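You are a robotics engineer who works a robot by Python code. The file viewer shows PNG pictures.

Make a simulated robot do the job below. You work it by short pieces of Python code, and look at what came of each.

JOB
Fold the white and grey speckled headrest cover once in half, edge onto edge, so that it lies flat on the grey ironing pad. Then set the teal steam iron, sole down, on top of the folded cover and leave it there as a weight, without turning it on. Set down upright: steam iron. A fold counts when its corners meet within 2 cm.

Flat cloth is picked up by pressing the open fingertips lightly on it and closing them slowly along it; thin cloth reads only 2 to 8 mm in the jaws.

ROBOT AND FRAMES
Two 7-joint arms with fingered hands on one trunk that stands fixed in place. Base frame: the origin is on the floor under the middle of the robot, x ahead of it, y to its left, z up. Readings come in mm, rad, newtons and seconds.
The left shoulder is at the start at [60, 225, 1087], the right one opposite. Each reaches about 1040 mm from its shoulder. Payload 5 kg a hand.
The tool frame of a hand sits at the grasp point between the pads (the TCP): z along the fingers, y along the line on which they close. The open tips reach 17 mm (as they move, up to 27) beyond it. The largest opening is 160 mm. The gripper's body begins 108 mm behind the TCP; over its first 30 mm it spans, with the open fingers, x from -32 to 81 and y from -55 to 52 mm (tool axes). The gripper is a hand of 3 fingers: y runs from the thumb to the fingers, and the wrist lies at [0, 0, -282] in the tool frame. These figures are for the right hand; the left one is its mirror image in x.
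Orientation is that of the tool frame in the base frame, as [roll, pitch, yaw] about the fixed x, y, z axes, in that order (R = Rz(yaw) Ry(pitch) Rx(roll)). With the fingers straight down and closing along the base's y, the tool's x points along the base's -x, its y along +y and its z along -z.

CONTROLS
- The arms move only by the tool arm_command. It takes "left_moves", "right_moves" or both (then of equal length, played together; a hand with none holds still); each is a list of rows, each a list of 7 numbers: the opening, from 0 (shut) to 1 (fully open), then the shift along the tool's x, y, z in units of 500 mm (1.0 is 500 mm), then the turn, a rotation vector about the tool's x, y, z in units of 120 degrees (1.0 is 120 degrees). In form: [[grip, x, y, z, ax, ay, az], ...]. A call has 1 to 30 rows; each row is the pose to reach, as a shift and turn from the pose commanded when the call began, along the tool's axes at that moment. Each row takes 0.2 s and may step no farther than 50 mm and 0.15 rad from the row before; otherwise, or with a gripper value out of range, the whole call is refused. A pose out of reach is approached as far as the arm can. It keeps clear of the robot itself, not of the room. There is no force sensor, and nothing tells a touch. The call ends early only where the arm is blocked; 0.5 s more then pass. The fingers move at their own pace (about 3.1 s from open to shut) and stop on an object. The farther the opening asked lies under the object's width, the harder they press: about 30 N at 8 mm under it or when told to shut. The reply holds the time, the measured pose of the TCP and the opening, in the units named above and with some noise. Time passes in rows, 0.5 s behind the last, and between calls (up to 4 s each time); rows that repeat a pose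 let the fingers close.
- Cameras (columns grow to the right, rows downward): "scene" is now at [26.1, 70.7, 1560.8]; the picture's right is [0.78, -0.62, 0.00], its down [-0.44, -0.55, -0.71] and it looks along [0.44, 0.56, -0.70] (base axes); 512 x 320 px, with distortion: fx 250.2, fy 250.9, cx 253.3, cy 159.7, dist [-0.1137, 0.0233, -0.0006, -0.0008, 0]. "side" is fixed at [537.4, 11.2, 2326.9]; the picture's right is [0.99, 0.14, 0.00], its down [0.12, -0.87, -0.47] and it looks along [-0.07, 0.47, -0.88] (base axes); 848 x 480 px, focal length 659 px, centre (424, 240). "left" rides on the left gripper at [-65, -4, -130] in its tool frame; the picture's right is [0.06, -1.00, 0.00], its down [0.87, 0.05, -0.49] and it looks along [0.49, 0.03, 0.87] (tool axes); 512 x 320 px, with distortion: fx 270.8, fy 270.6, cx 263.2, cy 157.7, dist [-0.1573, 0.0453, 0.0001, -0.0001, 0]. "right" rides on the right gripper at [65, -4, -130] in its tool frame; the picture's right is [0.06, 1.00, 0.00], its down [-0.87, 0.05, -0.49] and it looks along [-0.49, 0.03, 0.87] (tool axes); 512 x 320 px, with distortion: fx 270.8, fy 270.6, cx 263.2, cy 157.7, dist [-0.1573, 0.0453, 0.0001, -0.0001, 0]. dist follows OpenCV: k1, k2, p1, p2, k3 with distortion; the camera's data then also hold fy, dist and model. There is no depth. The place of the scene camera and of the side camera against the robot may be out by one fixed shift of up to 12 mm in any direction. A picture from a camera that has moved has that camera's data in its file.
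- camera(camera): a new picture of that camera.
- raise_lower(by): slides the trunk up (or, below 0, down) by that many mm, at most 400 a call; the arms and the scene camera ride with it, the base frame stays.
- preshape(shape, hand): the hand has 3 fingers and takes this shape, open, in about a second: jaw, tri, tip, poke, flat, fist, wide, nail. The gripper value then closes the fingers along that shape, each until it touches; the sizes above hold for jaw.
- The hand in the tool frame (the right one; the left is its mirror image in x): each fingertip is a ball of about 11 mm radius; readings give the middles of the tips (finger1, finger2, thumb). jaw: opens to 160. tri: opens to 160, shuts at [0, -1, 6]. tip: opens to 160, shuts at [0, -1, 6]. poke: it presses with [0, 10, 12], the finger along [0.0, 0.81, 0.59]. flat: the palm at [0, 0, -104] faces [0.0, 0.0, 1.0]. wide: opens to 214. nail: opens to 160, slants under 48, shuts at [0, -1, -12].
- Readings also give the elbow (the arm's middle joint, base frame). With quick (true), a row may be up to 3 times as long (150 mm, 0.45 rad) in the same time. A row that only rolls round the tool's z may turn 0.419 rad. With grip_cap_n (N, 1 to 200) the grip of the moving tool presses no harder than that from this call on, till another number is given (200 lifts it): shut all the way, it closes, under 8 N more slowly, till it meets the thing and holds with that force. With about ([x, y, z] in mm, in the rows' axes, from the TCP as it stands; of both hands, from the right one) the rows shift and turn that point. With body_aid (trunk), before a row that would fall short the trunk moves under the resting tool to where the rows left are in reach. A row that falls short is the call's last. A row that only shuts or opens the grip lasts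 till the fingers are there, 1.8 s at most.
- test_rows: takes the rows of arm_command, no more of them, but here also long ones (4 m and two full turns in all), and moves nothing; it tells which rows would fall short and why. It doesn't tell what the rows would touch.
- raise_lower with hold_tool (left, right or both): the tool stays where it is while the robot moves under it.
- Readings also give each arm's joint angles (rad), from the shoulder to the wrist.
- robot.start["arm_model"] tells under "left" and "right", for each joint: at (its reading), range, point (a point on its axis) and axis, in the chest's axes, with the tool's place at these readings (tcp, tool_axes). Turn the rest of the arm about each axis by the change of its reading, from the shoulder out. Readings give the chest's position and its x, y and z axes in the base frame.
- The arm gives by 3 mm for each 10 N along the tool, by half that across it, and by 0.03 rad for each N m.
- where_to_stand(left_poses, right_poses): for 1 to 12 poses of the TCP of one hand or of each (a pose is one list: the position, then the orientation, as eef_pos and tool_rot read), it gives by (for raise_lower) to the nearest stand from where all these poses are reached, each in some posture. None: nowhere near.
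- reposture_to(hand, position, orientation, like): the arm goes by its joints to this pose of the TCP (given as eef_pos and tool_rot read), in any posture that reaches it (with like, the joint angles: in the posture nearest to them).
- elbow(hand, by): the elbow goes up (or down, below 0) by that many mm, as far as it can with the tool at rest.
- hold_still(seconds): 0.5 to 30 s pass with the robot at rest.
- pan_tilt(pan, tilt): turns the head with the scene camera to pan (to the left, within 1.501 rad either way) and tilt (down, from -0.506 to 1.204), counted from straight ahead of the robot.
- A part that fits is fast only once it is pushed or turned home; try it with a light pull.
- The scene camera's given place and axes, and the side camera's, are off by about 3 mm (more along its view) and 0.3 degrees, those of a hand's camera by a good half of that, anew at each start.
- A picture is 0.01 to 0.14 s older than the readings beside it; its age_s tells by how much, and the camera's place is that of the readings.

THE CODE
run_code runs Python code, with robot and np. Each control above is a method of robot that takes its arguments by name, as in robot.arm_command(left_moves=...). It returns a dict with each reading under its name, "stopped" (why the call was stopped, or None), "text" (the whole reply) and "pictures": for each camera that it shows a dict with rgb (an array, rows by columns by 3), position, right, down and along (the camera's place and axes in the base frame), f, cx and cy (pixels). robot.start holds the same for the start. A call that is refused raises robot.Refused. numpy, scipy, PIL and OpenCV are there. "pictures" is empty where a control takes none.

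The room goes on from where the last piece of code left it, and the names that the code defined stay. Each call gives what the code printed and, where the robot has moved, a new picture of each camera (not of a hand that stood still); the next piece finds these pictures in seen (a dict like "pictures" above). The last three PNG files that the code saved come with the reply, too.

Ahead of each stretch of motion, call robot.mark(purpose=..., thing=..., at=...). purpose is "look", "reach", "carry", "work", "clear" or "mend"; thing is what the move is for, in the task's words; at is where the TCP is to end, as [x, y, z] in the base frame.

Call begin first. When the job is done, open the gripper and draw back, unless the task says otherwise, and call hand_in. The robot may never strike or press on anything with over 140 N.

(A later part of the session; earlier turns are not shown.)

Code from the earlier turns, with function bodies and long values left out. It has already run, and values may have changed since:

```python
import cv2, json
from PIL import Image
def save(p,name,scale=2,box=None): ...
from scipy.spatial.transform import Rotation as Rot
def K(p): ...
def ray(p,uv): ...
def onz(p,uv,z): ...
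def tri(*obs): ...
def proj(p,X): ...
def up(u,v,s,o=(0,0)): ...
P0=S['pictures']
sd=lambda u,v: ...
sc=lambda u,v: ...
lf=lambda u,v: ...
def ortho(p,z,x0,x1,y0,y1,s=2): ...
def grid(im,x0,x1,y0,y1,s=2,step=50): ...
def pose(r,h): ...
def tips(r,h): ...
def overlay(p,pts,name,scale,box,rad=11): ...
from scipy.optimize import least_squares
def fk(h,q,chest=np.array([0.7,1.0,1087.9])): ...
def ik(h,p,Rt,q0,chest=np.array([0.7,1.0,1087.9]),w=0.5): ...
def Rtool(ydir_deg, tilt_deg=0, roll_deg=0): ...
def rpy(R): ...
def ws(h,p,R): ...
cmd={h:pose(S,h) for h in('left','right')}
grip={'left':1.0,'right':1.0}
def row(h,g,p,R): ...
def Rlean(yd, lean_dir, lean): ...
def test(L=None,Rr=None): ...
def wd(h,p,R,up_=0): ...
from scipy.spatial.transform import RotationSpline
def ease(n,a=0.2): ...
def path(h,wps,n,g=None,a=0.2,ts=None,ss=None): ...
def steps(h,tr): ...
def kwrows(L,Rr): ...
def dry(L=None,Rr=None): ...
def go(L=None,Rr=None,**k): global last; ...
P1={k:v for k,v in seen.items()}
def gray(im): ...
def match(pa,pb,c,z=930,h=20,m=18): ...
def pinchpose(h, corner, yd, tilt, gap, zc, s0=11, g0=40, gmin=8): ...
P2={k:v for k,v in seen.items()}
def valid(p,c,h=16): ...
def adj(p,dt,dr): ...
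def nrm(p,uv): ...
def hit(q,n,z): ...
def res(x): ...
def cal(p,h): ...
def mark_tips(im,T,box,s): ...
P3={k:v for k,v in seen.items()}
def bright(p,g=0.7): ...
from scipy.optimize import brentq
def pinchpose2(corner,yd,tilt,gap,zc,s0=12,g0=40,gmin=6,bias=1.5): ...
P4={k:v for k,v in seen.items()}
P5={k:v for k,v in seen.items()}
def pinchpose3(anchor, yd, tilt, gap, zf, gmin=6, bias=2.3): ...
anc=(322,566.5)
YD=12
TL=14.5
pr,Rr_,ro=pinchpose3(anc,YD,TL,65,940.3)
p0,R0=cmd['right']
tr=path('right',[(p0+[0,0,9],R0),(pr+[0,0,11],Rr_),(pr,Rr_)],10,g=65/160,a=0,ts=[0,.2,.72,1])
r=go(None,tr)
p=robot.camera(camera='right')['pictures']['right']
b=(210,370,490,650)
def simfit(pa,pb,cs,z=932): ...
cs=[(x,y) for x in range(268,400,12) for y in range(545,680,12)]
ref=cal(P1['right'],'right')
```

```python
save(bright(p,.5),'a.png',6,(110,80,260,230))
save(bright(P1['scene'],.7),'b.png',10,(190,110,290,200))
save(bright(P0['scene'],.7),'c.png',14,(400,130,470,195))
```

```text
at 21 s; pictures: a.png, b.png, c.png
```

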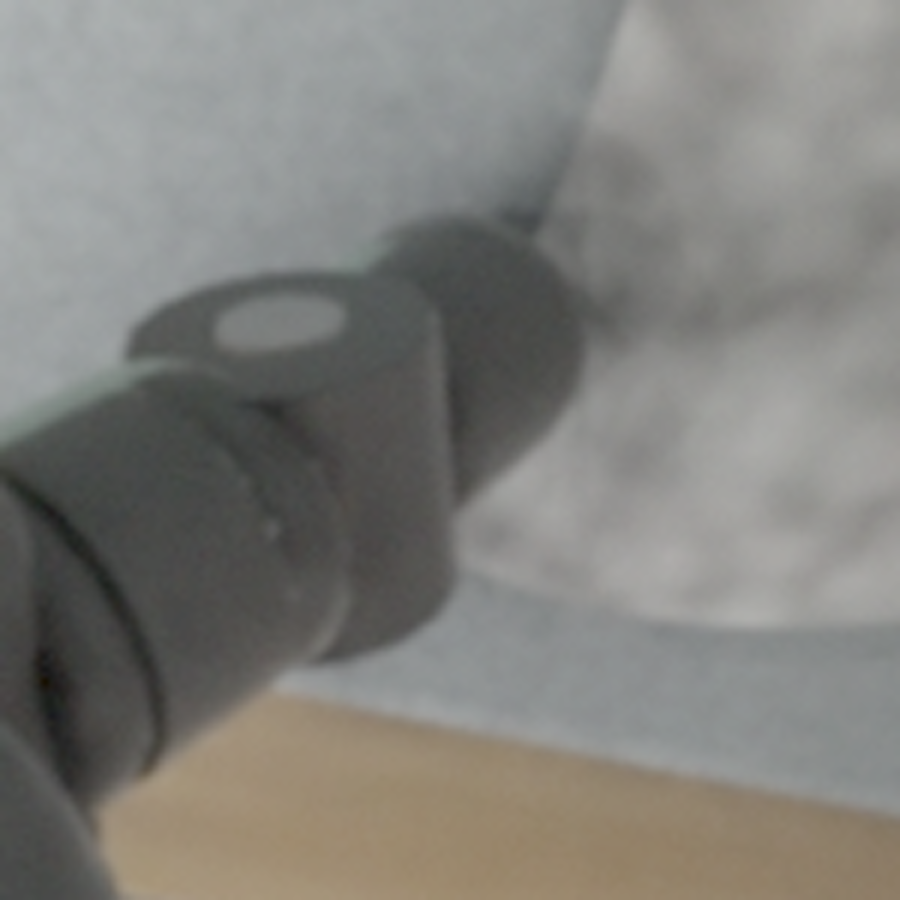

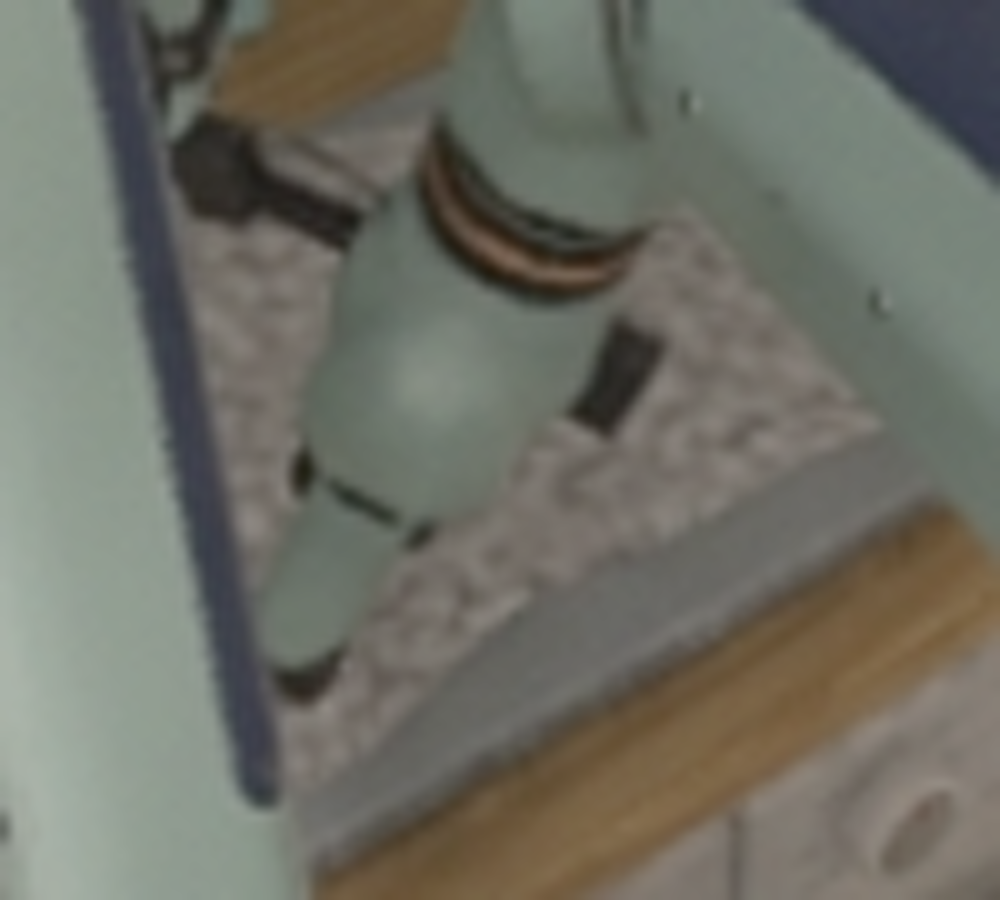

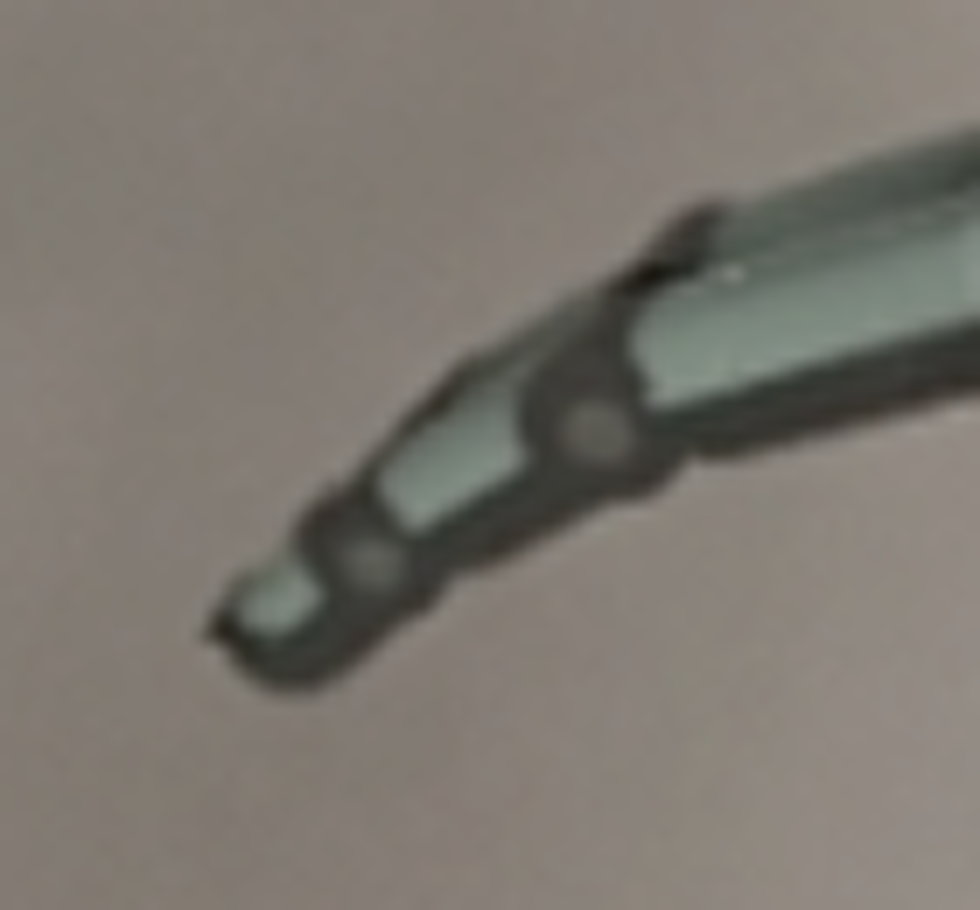

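```python
gaps=[60,55,50,45,40,36]
Rr=[(g/160,)+pinchpose3(anc,YD,TL,g,941.0,bias=2.0)[:2] for g in gaps]
robot.mark(purpose='work',thing='headrest cover',at=Rr[-1][1].round().tolist())
r=go(None,Rr)
```

```text
right pos [292.8 560.6 951.2] err [-0.45  0.82  4.21] rot err deg [0.16 0.35 0.24] gap 34.7
   tips tool [[15.4, 28.1, 6.7], [-15.0, 27.8, 6.1], [-0.7, -27.6, 4.7]] 
   tips base [[317.5, 582.0, 951.9], [323.4, 553.1, 944.7], [266.3, 556.3, 943.4]] elbow [169.9, 143.9, 1207.9] q [-1.306, 1.506, -0.129, 0.475, -0.365, 1.443, 0.654]
stopped None t 22.9 chest [0.6, 0.9, 1088.0]
at 23 s; pictures: scene, right, side
```

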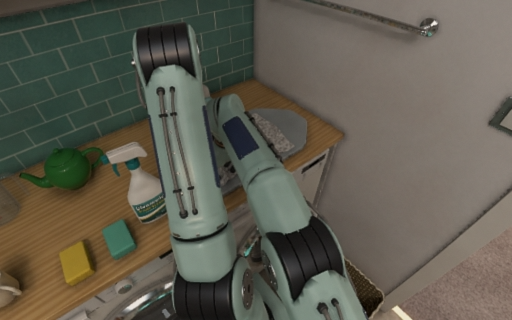

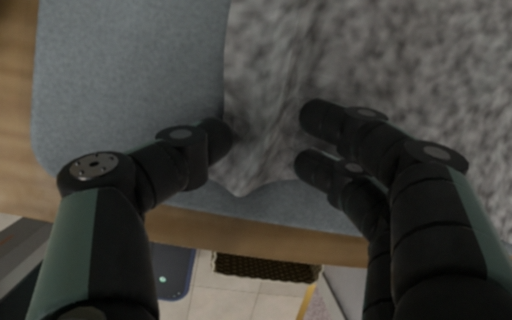

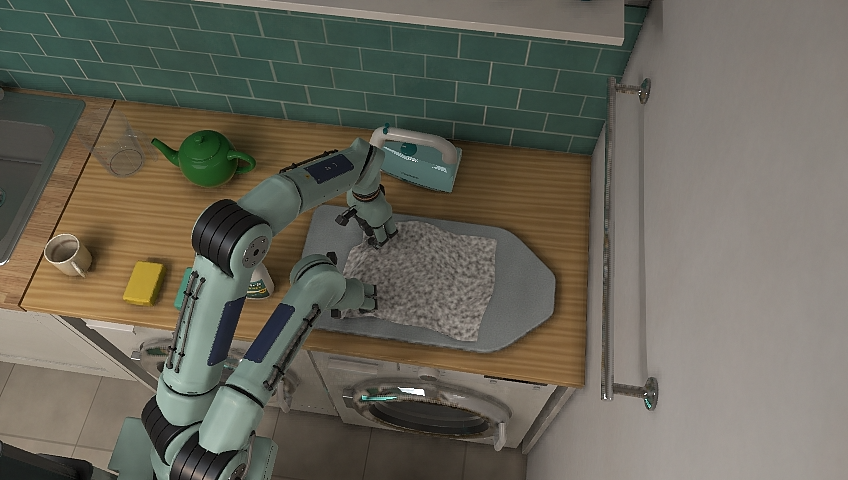

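```python
gaps=[30,24,18,12,6,0,0,0]
Rr=[(g/160,)+pinchpose3(anc,YD,TL,g,942.0,bias=1.5,gmin=12)[:2] for g in gaps]
print([round(wd('right',t[1],t[2])) for t in Rr])
robot.mark(purpose='work',thing='headrest cover',at=Rr[-1][1].round().tolist())
r=go(None,Rr)
p=robot.camera(camera='right')['pictures']['right'];save(bright(p),'a.png',4,(130,0,400,250))
ps=robot.camera(camera='side')['pictures']['side']
box=(130,770,470,840)
Image.fromarray(grid(ortho(ps,930,*box,s=2),*box,s=2)).save('c.png')
```

```text
[752, 751, 749, 747, 749, 750, 750, 750]
right pos [309.8 563.9 950.4] err [-0.7   0.81  1.06] rot err deg [0.28 0.29 0.16] gap 8.4
   tips tool [[15.3, 8.1, 4.0], [-14.2, 10.8, 3.9], [-0.1, -7.5, 0.7]] 
   tips base [[315.1, 580.8, 952.0], [323.7, 553.3, 945.0], [302.6, 562.8, 948.3]] elbow [168.2, 145.1, 1213.2] q [-1.318, 1.494, -0.155, 0.513, -0.377, 1.367, 0.705]
stopped None t 26.4 chest [0.4, 1.1, 1087.9]
at 26 s; pictures: scene, right, side, a.png, c.png
```

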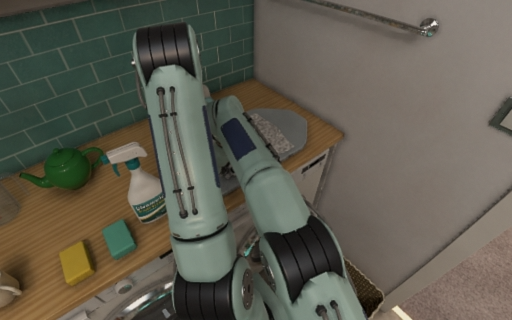

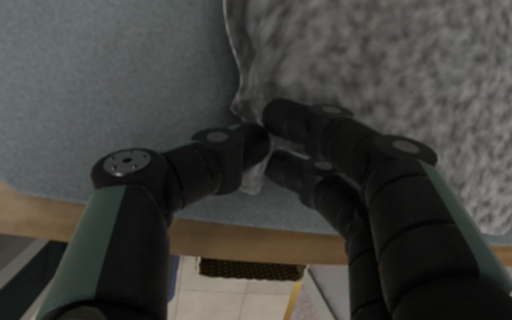

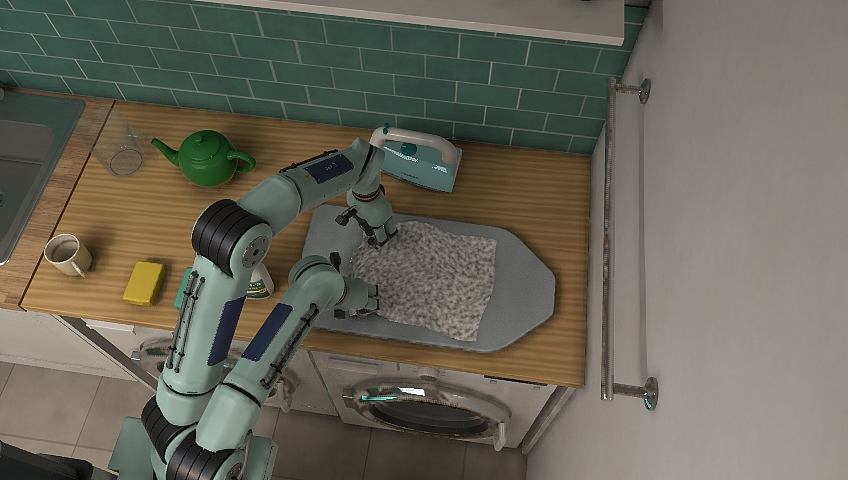

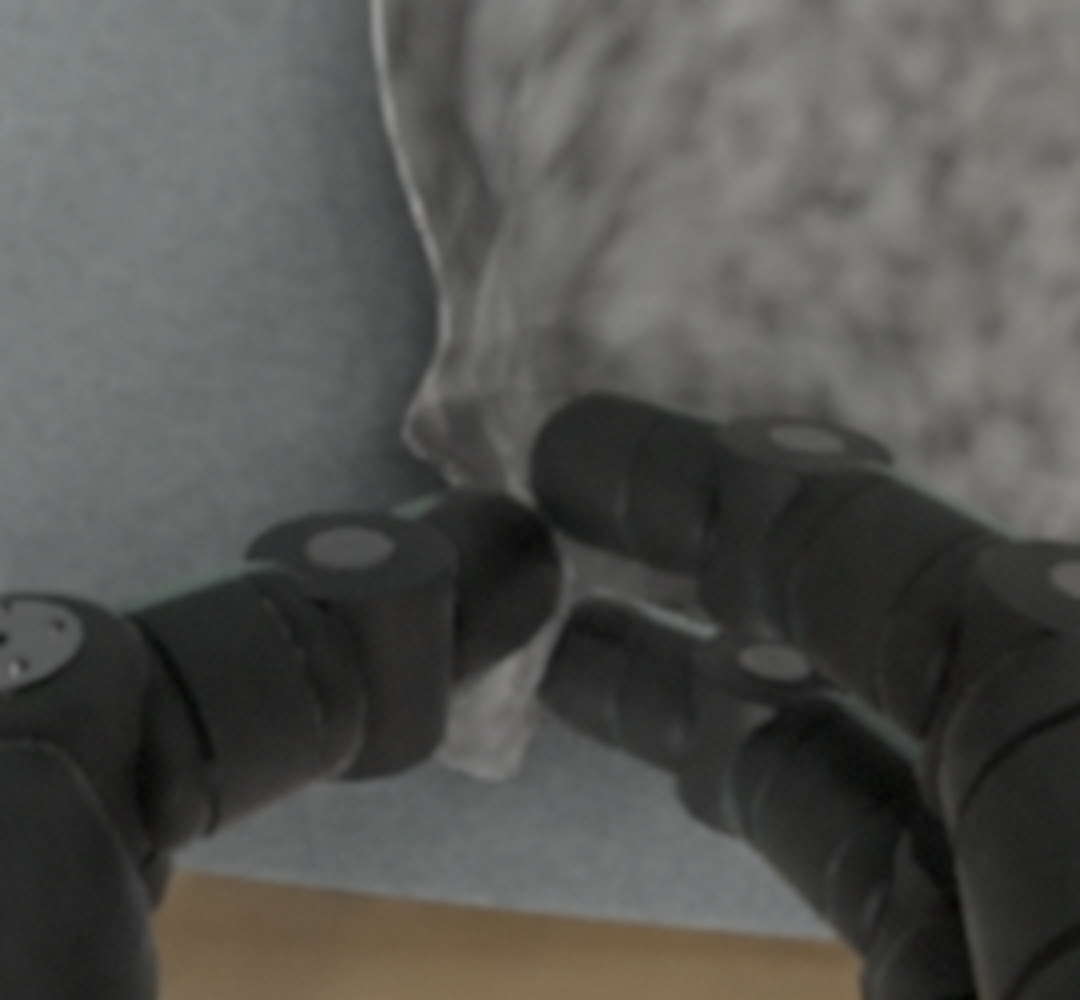

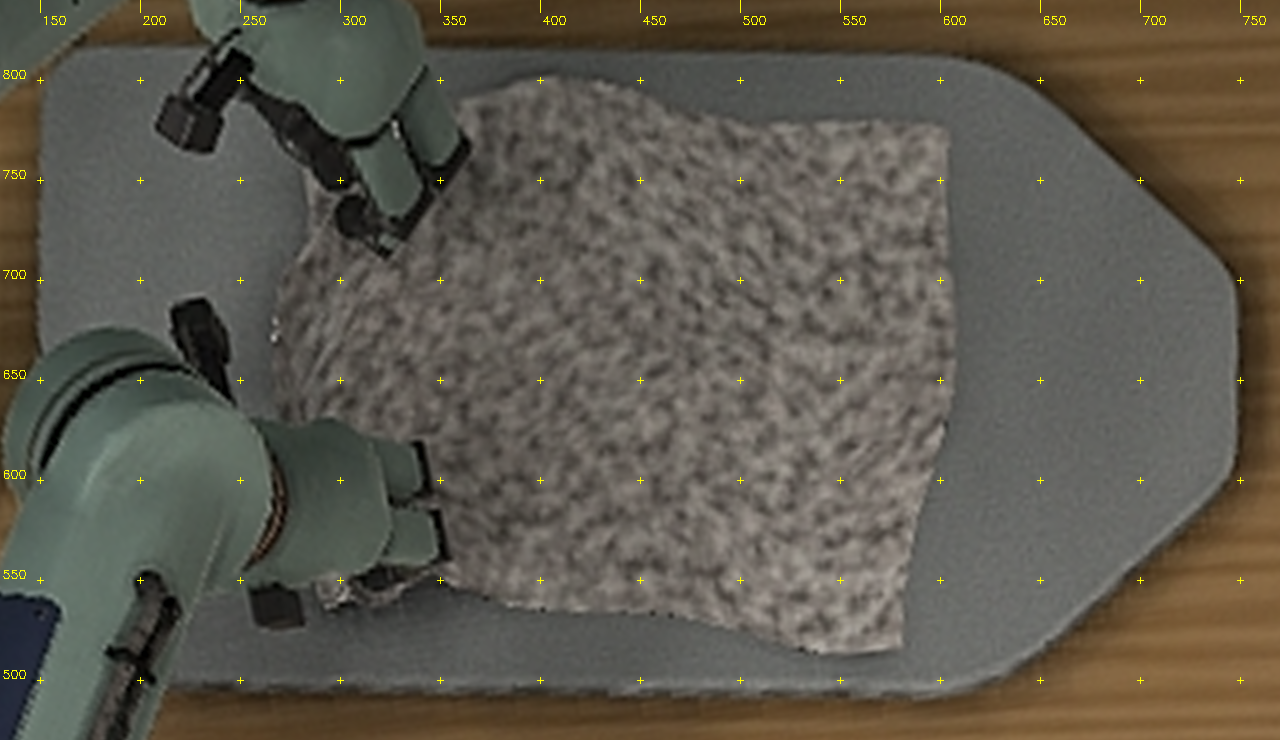

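```python
SOFF=np.array([4.,1.])
def rigid(pa,pb,cs,z=930):
    A=[];B=[]
    for c in cs:
        mx,d,_,_=match(pa,pb,c,z=z,h=18,m=22)
        if mx>.8: A.append(c);B.append(np.array(c)+d)
    A=np.array(A,float);B=np.array(B,float);a=A.mean(0);b=B.mean(0)
    U,_,Vt=np.linalg.svd((B-b).T@(A-a));Q=U@Vt
    print(len(A),'rot',np.degrees(np.arctan2(Q[1,0],Q[0,0])).round(2),'shift',(b-a).round(1),'res',np.abs((A-a)@Q.T+b-B).max().round(1))
    return lambda X:(np.array(X,float)-SOFF-a)@Q.T+b+SOFF
Tn=rigid(P1['side'],ps,[(x,y) for x in range(400,590,30) for y in range(560,770,30)])
A0,D0,B0,C0=[np.array(v) for v in([241.,521],[258,780.5],[600,519.5],[618,782])]
An,Dn,Bn,Cn=[Tn(v) for v in(A0,D0,B0,C0)];print(An,Dn,Bn,Cn)
kR=np.array([305.,564]);kL=np.array([308.5,746.5])   # where the pinched spots would lie if the cloth were flat
print('offsets',kR-An,kL-Dn)
def refl(X,x):
    n=np.array([np.cos(x[0]),np.sin(x[0])]);return X-2*((X-np.array([x[1],650]))@n)*n
s_=least_squares(lambda x:np.r_[refl(An,x)-Bn,refl(Dn,x)-Cn],[0,420]);print(np.degrees(s_.x[0]),s_.x[1],s_.fun)
tR,tL=refl(kR,s_.x),refl(kL,s_.x);print('targets',tR,tL,np.linalg.norm(tR-tL))
pR0,RR0=cmd['right'];pL0,RL0=cmd['left']
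endR=np.r_[tR+[-10,3],966];endL=np.r_[tL+[-10,-3],958]
RRm=Rlean(0,90,36);RRe=Rlean(-12,86,41)
RLm=Rlean(0,250,10);RLe=Rlean(30,200,8)
def arc(p0,p1,Rs,u,H=85):
    ph=np.pi*u;f=.5-.5*np.cos(ph);f=.75*f+.25*u
    p=p0+(p1-p0)*f;p[2]=p0[2]+(p1[2]-p0[2])*u+(932+H+11-.5*(p0[2]+p1[2]))*np.sin(ph)
    return p,RotationSpline([0,.5,1],Rot.from_matrix(Rs))(u).as_matrix()
us=ease(22,.12)
def foldrows(us):
    L=[];Rr=[]
    for u in us:
        a,Ra=arc(pL0,endL,[RL0,RLm,RLe],u);b,Rb=arc(pR0,endR,[RR0,RRm,RRe],u)
        a[1]-=2*np.sin(np.pi*u);b[1]+=2*np.sin(np.pi*u)
        L.append((0,a,Ra));Rr.append((0,b,Rb))
    return L,Rr
L,Rr=foldrows(us)
for a,b in zip(L,Rr): print(a[1].round(),b[1].round(),round(np.linalg.norm(a[1]-b[1])),round(wd('left',*a[1:])),round(wd('right',*b[1:])))
dry(L,Rr)
```

```text
49 rot -1.01 shift [-12.5  -1.9] res 2.5
[226.28 523.55] [247.86 782.71] [585.2  515.71] [607.83 777.85]
offsets [78.72 40.45] [ 60.64 -36.21]
-2.3383628848430598 416.7949030103078 [ 11.16  -7.28 -11.84  -9.36]
targets [521.21 555.17] [532.6  737.35] 182.53355855841966
[311. 743. 949.] [311. 563. 952.] 180 595 749
[313. 743. 956.] [313. 563. 959.] 180 600 746
[318. 743. 968.] [318. 563. 970.] 179 610 742
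[326. 742. 980.] [325. 564. 981.] 178 622 738
[335. 741. 991.] [333. 564. 992.] 178 634 735
[ 346.  741. 1001.] [ 343.  564. 1002.] 177 647 732
[ 358.  740. 1010.] [ 355.  564. 1010.] 176 660 731
[ 371.  739. 1017.] [ 368.  563. 1017.] 176 673 730
[ 386.  738. 1023.] [ 382.  563. 1023.] 175 684 730
[ 401.  738. 1026.] [ 396.  563. 1026.] 175 695 731
[ 417.  737. 1028.] [ 411.  563. 1028.] 174 705 732
[ 432.  736. 1028.] [ 426.  562. 1028.] 174 713 735
[ 447.  736. 1025.] [ 440.  562. 1026.] 174 720 738
[ 462.  735. 1021.] [ 454.  561. 1022.] 174 725 741
[ 476.  735. 1015.] [ 467.  561. 1017.] 174 729 744
[ 488.  734. 1008.] [ 478.  560. 1010.] 174 733 746
[499. 734. 999.] [ 488.  560. 1003.] 175 735 748
[508. 734. 989.] [497. 559. 993.] 175 737 749
[515. 734. 978.] [504. 559. 984.] 176 737 749
[520. 734. 967.] [509. 558. 974.] 176 738 748
[522. 734. 960.] [511. 558. 968.] 177 737 747
[523. 734. 958.] [511. 558. 966.] 177 737 746
L steps (np.float64(15.6), 0.068)
R steps (np.float64(14.8), 0.049)
every row is in reach
left fingertips at the last pose, as now bent (base frame): [[540.0, 726.0, 954.0], [526.0, 753.0, 954.0], [515.0, 729.0, 959.0]]
right fingertips at the last pose, as now bent (base frame): [[522.0, 569.0, 972.0], [518.0, 547.0, 952.0], [503.0, 559.0, 966.0]]
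at 26 s; pictures: scene, side
```

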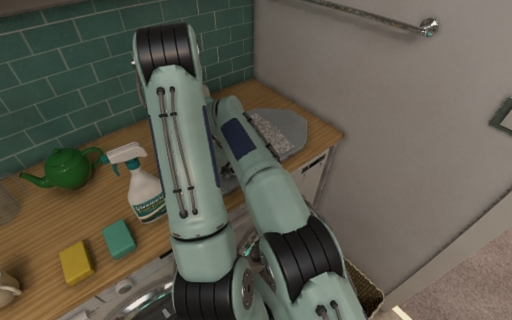

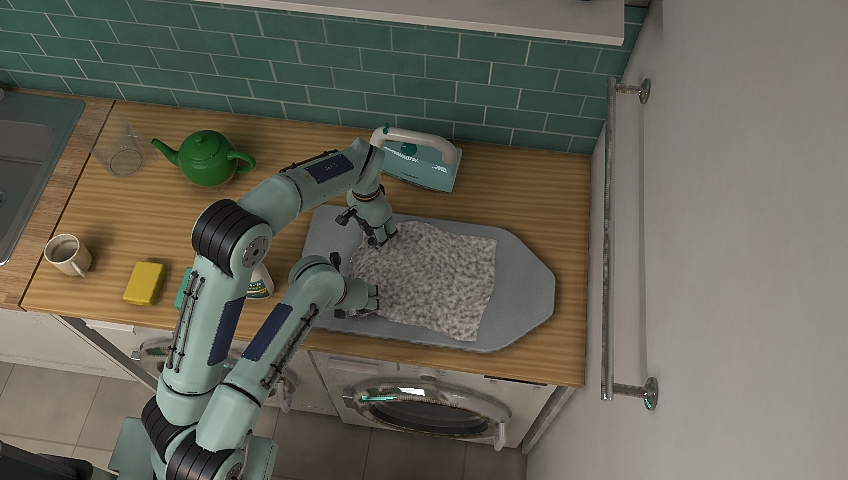

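```python
robot.mark(purpose='work',thing='headrest cover',at=endL.round().tolist())
FL,FR=L,Rr
r=go(FL[:14],FR[:14])
def sideortho(name='c.png',z=930,box=(130,770,470,840),s=2):
    ps=robot.camera(camera='side')['pictures']['side'];q=dict(ps);q['position']=ps['position']+np.r_[SOFF,0]
    Image.fromarray(grid(ortho(q,z,*box,s=s),*box,s=s)).save(name);return q
ps=sideortho()
```

```text
left pos [ 463.6  734.7 1023.1] err [ 1.66 -0.47  2.04] rot err deg [0.08 0.08 0.05] gap 8.8
   tips tool [[-14.6, 9.8, 4.1], [14.6, 10.9, 4.4], [0.3, -10.6, 2.7]] 
   tips base [[475.5, 721.4, 1020.0], [471.4, 750.1, 1015.8], [452.9, 732.9, 1021.4]] elbow [276.1, 488.2, 1306.8] q [0.609, 0.668, -0.483, 0.787, -0.527, 1.97, -1.431]
right pos [ 451.   562.1 1022. ] err [-2.74  0.75 -0.44] rot err deg [-0.08 -0.15  0.16] gap 0.1
   tips tool [[15.1, -2.4, -0.3], [-15.4, 10.4, 5.6], [0.1, -4.6, 0.8]] 
   tips base [[449.5, 573.8, 1031.7], [460.5, 553.1, 1007.7], [446.4, 562.9, 1021.6]] elbow [277.8, 80.0, 1242.7] q [-1.0, 1.36, 0.04, 0.635, -0.106, 1.025, 0.698]
stopped None t 29.9 chest [0.4, 1.1, 1088.0]
at 31 s; pictures: scene, right, left, side, c.png
```

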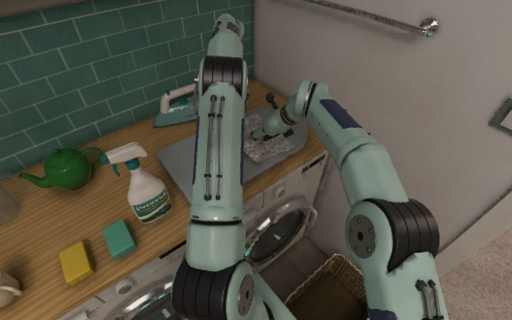

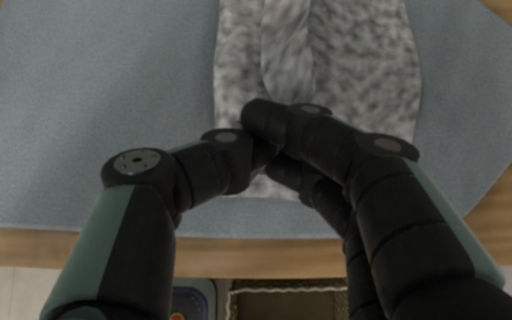

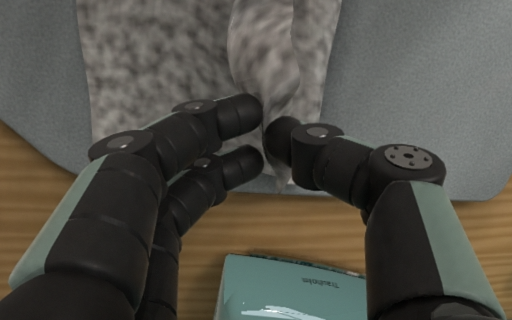

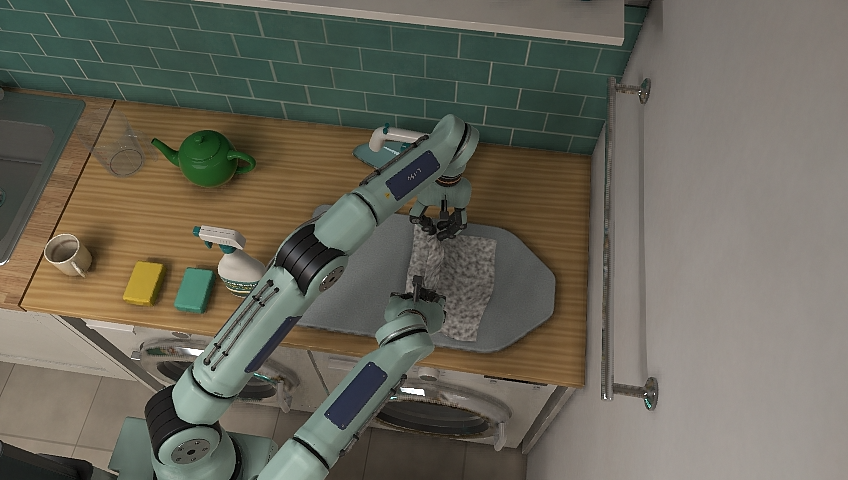

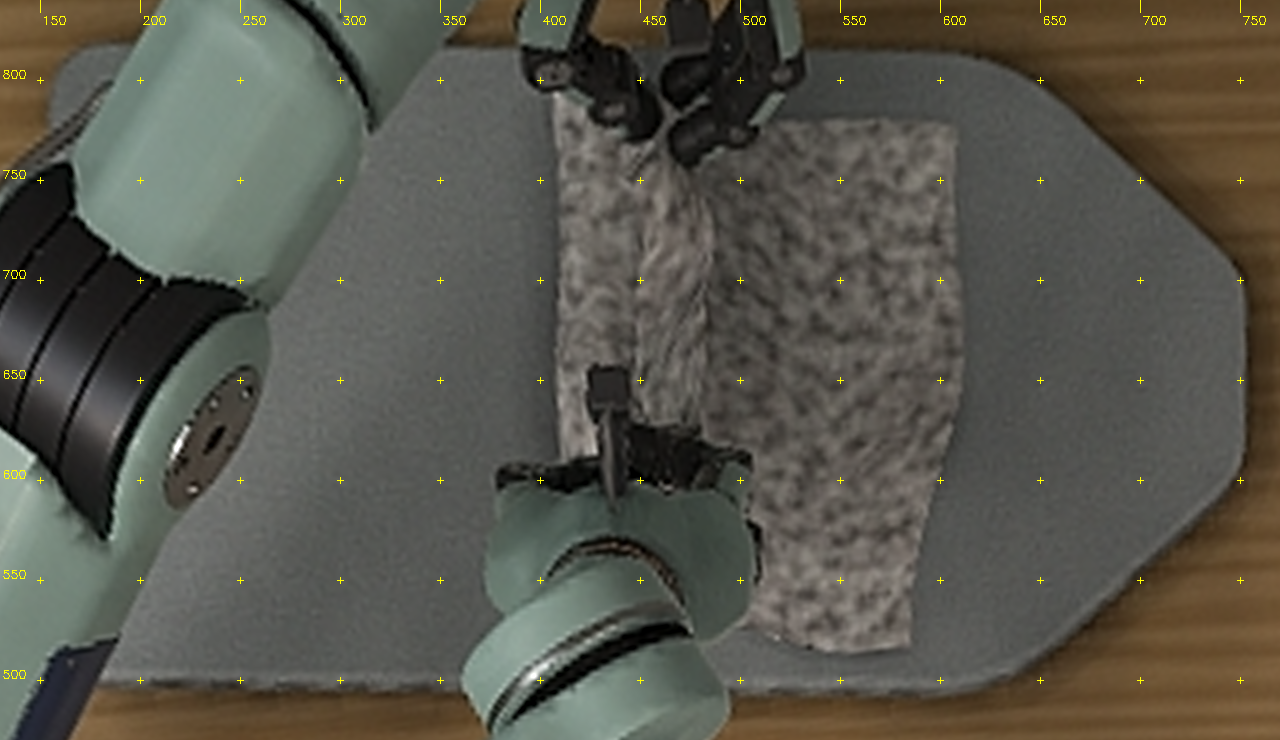

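```python
P6={k:v for k,v in seen.items()}
save(bright(P6['left']),'a.png',5,(170,0,380,220))
save(bright(P6['right']),'b.png',5,(170,0,380,220))
save(bright(P6['scene']),'c.png',10,(220,90,330,185))
```

```text
at 31 s; pictures: a.png, b.png, c.png
```

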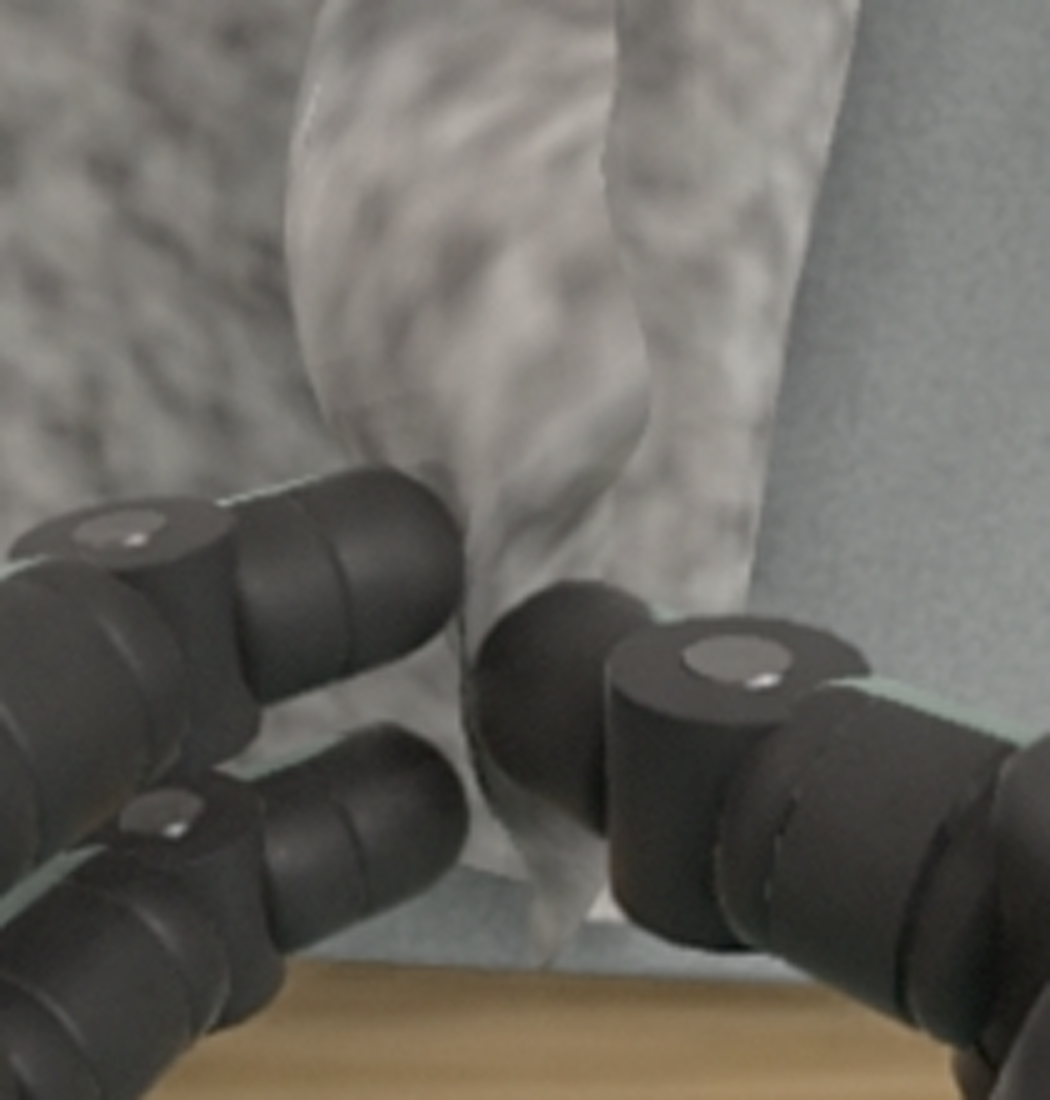

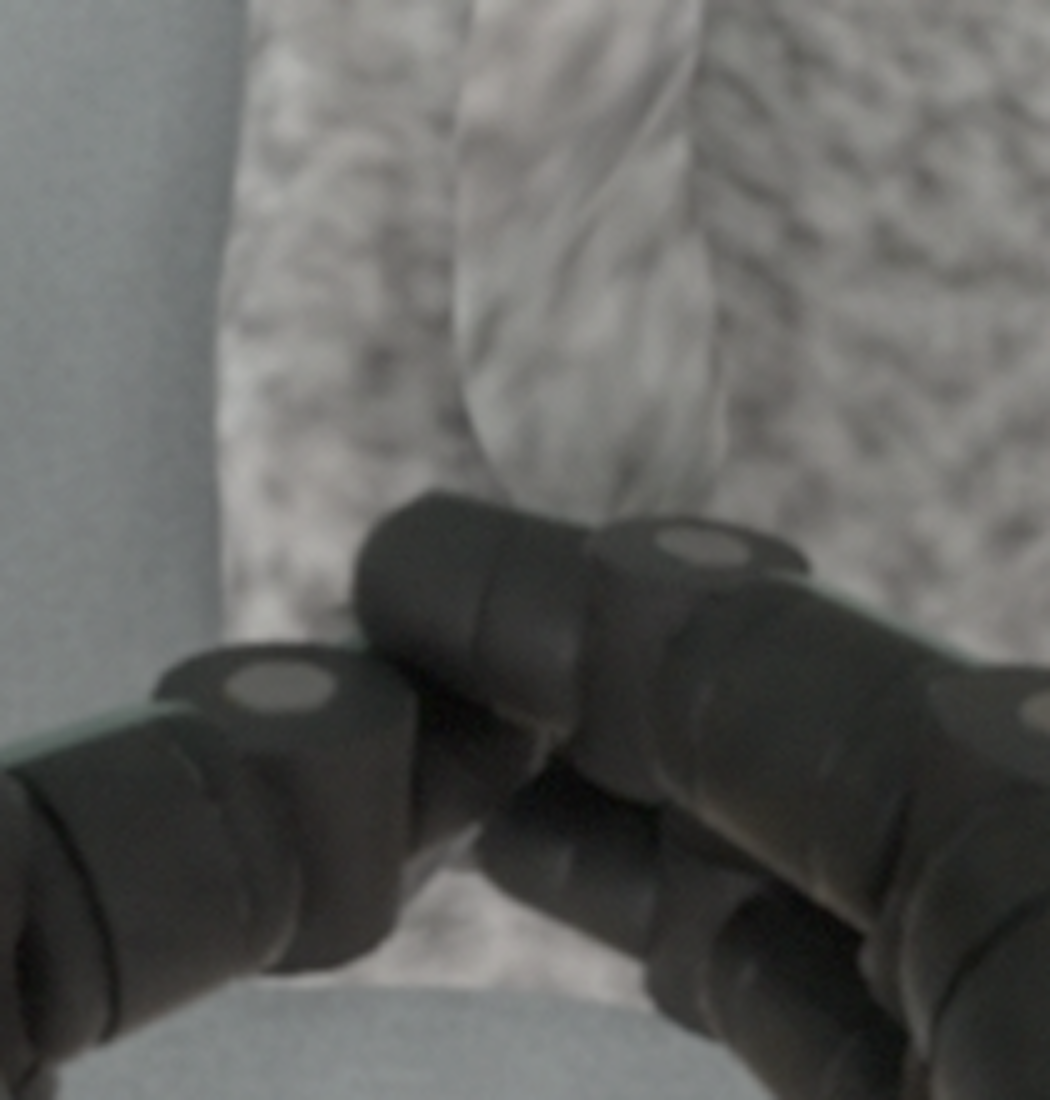

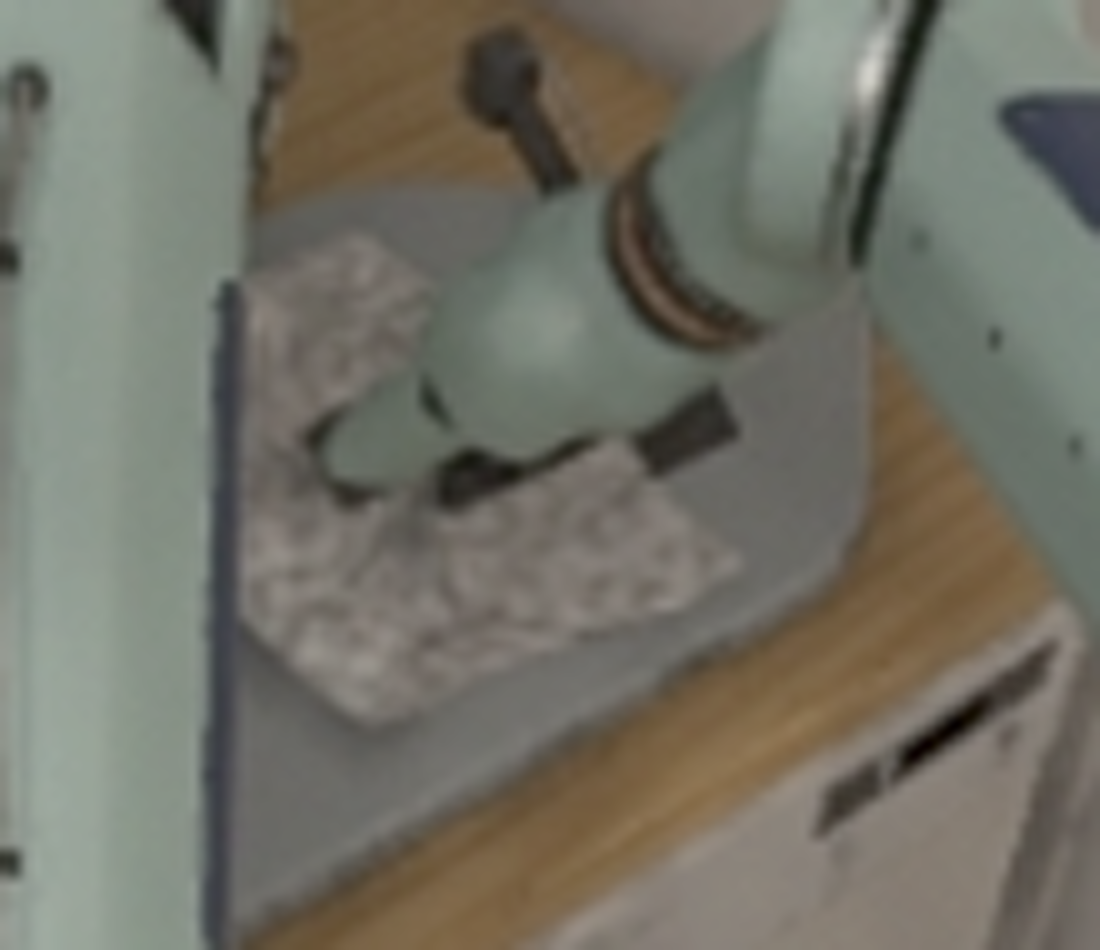

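```python
Lr=[(0,p+np.array([0,0,2.])*(i+1)/8,R) for i,(g,p,R) in enumerate(FL[14:])]
Rq=[(0,p+np.array([2,1,4.])*(i+1)/8,R) for i,(g,p,R) in enumerate(FR[14:])]
r=go(Lr,Rq)
ps=sideortho()
```

```text
left pos [524.4 734.4 960.4] err [1.8  0.05 0.4 ] rot err deg [ 0.06  0.1  -0.04] gap 8.9
   tips tool [[-14.6, 9.8, 4.1], [14.6, 10.9, 4.4], [0.1, -12.3, 2.1]] 
   tips base [[539.5, 726.4, 954.6], [525.9, 752.3, 954.9], [513.5, 728.3, 960.0]] elbow [325.2, 481.3, 1245.0] q [0.541, 0.853, -0.557, 0.649, -0.49, 1.895, -0.953]
right pos [511.3 557.9 970.5] err [-1.91 -1.27  0.5 ] rot err deg [-0.06  0.02  0.3 ] gap 0.1
   tips tool [[14.8, -4.6, 0.0], [-15.2, 11.1, 5.7], [-0.1, -3.2, -0.1]] 
   tips base [[509.6, 569.6, 980.5], [519.6, 548.5, 955.3], [508.1, 558.3, 970.8]] elbow [303.6, 78.4, 1200.4] q [-0.923, 1.468, 0.042, 0.55, -0.061, 0.949, 0.759]
stopped None t 37.8 chest [0.7, 1.2, 1087.9]
at 39 s; pictures: scene, right, left, side, c.png
```

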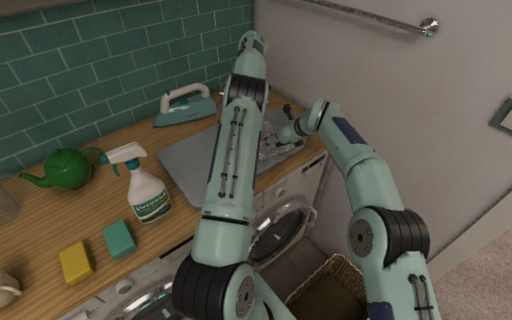

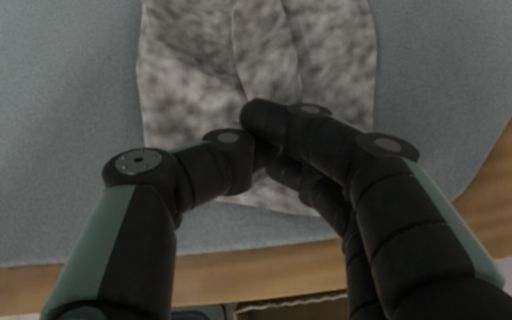

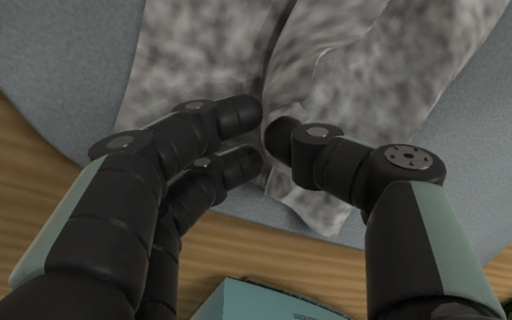

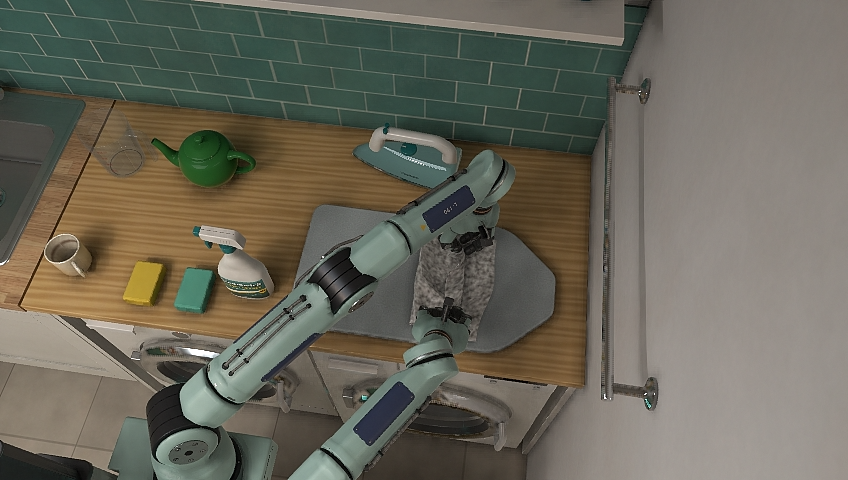

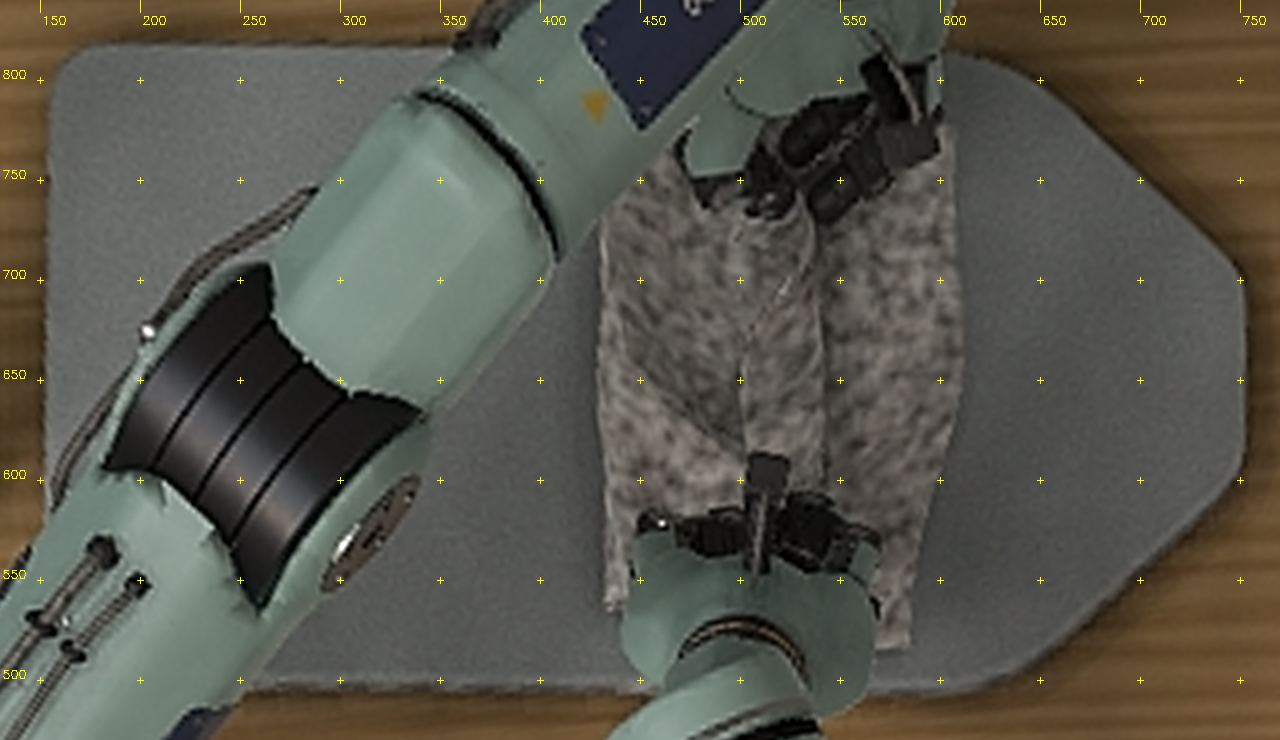

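```python
P7={k:v for k,v in seen.items()}
def sidecal(p):
    q=dict(p);q['position']=p['position']+np.r_[SOFF,0];return q
RB=(200,660,480,830);RS=2
refS=ortho(sidecal(P1['side']),930,*RB,s=RS);refS0=ortho(sidecal(P0['side']),930,*RB,s=RS)
refL=ortho(cal(P0['left'],'left'),932,*RB,s=RS)
gS,gS0,gL=gray(refS),gray(refS0),gray(refL)
XX,YY=np.meshgrid(np.arange(RB[0],RB[1],1/RS),np.arange(RB[3],RB[2],-1/RS))
REF=gS/gS[200:500,400:700].std();m=(XX<490)&(YY<690);REF[m]=(gL/gL[350:550,200:500].std())[m]
gL1=gray(ortho(cal(P1['left'],'left'),932,*RB,s=RS));m=(XX<335)&(YY>=690)&(XX-255>690-YY);REF[m]=(gL1/gL1[120:260,150:260].std())[m]
REF=np.clip(REF,-3,3).astype(np.float32)
def locate(p,c,z,mirror=True,h=18,rots=range(-12,13,4),sxs=(0.85,1.0,1.15),xr=(200,660)):
    g=gray(ortho(p,z,c[0]-2*h,c[0]+2*h,c[1]-2*h,c[1]+2*h,RS));best=(-1,)
    if mirror: g=g[:,::-1]
    n=g.shape[0];cc=np.array([n/2,n/2]);u0=int((xr[0]-RB[0])*RS);u1=int((xr[1]-RB[0])*RS)
    for a in rots:
      for sx in sxs:
        A=np.array([[np.cos(np.radians(a)),np.sin(np.radians(a))],[-np.sin(np.radians(a)),np.cos(np.radians(a))]])@np.diag([sx,1])
        Mw=np.c_[A,np.array([h*RS,h*RS])-A@cc]
        t=cv2.warpAffine(np.ascontiguousarray(g),Mw,(2*h*RS,2*h*RS))
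        Rm=cv2.matchTemplate(REF[:,u0:u1],t,cv2.TM_CCOEFF_NORMED);_,mx,_,(u,v)=cv2.minMaxLoc(Rm)
        if mx>best[0]: best=(round(mx,2),np.array([RB[0]+(u+u0)/RS+h,RB[3]-v/RS-h]),a,sx)
    return best
for c in [(460,600),(475,595),(455,630),(470,660),(465,690),(465,720),(480,700),(480,640)]:
    b_=locate(ps,c,955,xr=(230,460),h=16);print(c,b_)
for c in [(570,600),(575,680)]: print('lower',c,locate(ps,c,930,mirror=False))
save(bright(P7['left']),'a.png',4,(110,0,460,260))
save(bright(P7['right']),'b.png',4,(110,0,400,240))
save(bright(P7['side']),'c.png',8,(395,210,515,355))
```

```text
(460, 600) (0.89, array([401.5, 604.5]), 4, 1.0)
(475, 595) (0.87, array([387. , 599.5]), 4, 1.0)
(455, 630) (0.65, array([403.5, 634. ]), 4, 1.0)
(470, 660) (0.83, array([382. , 675.5]), -8, 1.15)
(465, 690) (0.73, array([389.5, 704.5]), -8, 1.15)
(465, 720) (0.6, array([321. , 657.5]), 4, 0.85)
(480, 700) (0.92, array([373., 719.]), -4, 1.15)
(480, 640) (0.78, array([371.5, 656.5]), 0, 1.15)
lower (570, 600) (0.92, array([583.5, 603. ]), 4, 1.0)
lower (575, 680) (0.98, array([586.5, 684. ]), 0, 1.0)
at 39 s; pictures: a.png, b.png, c.png
```

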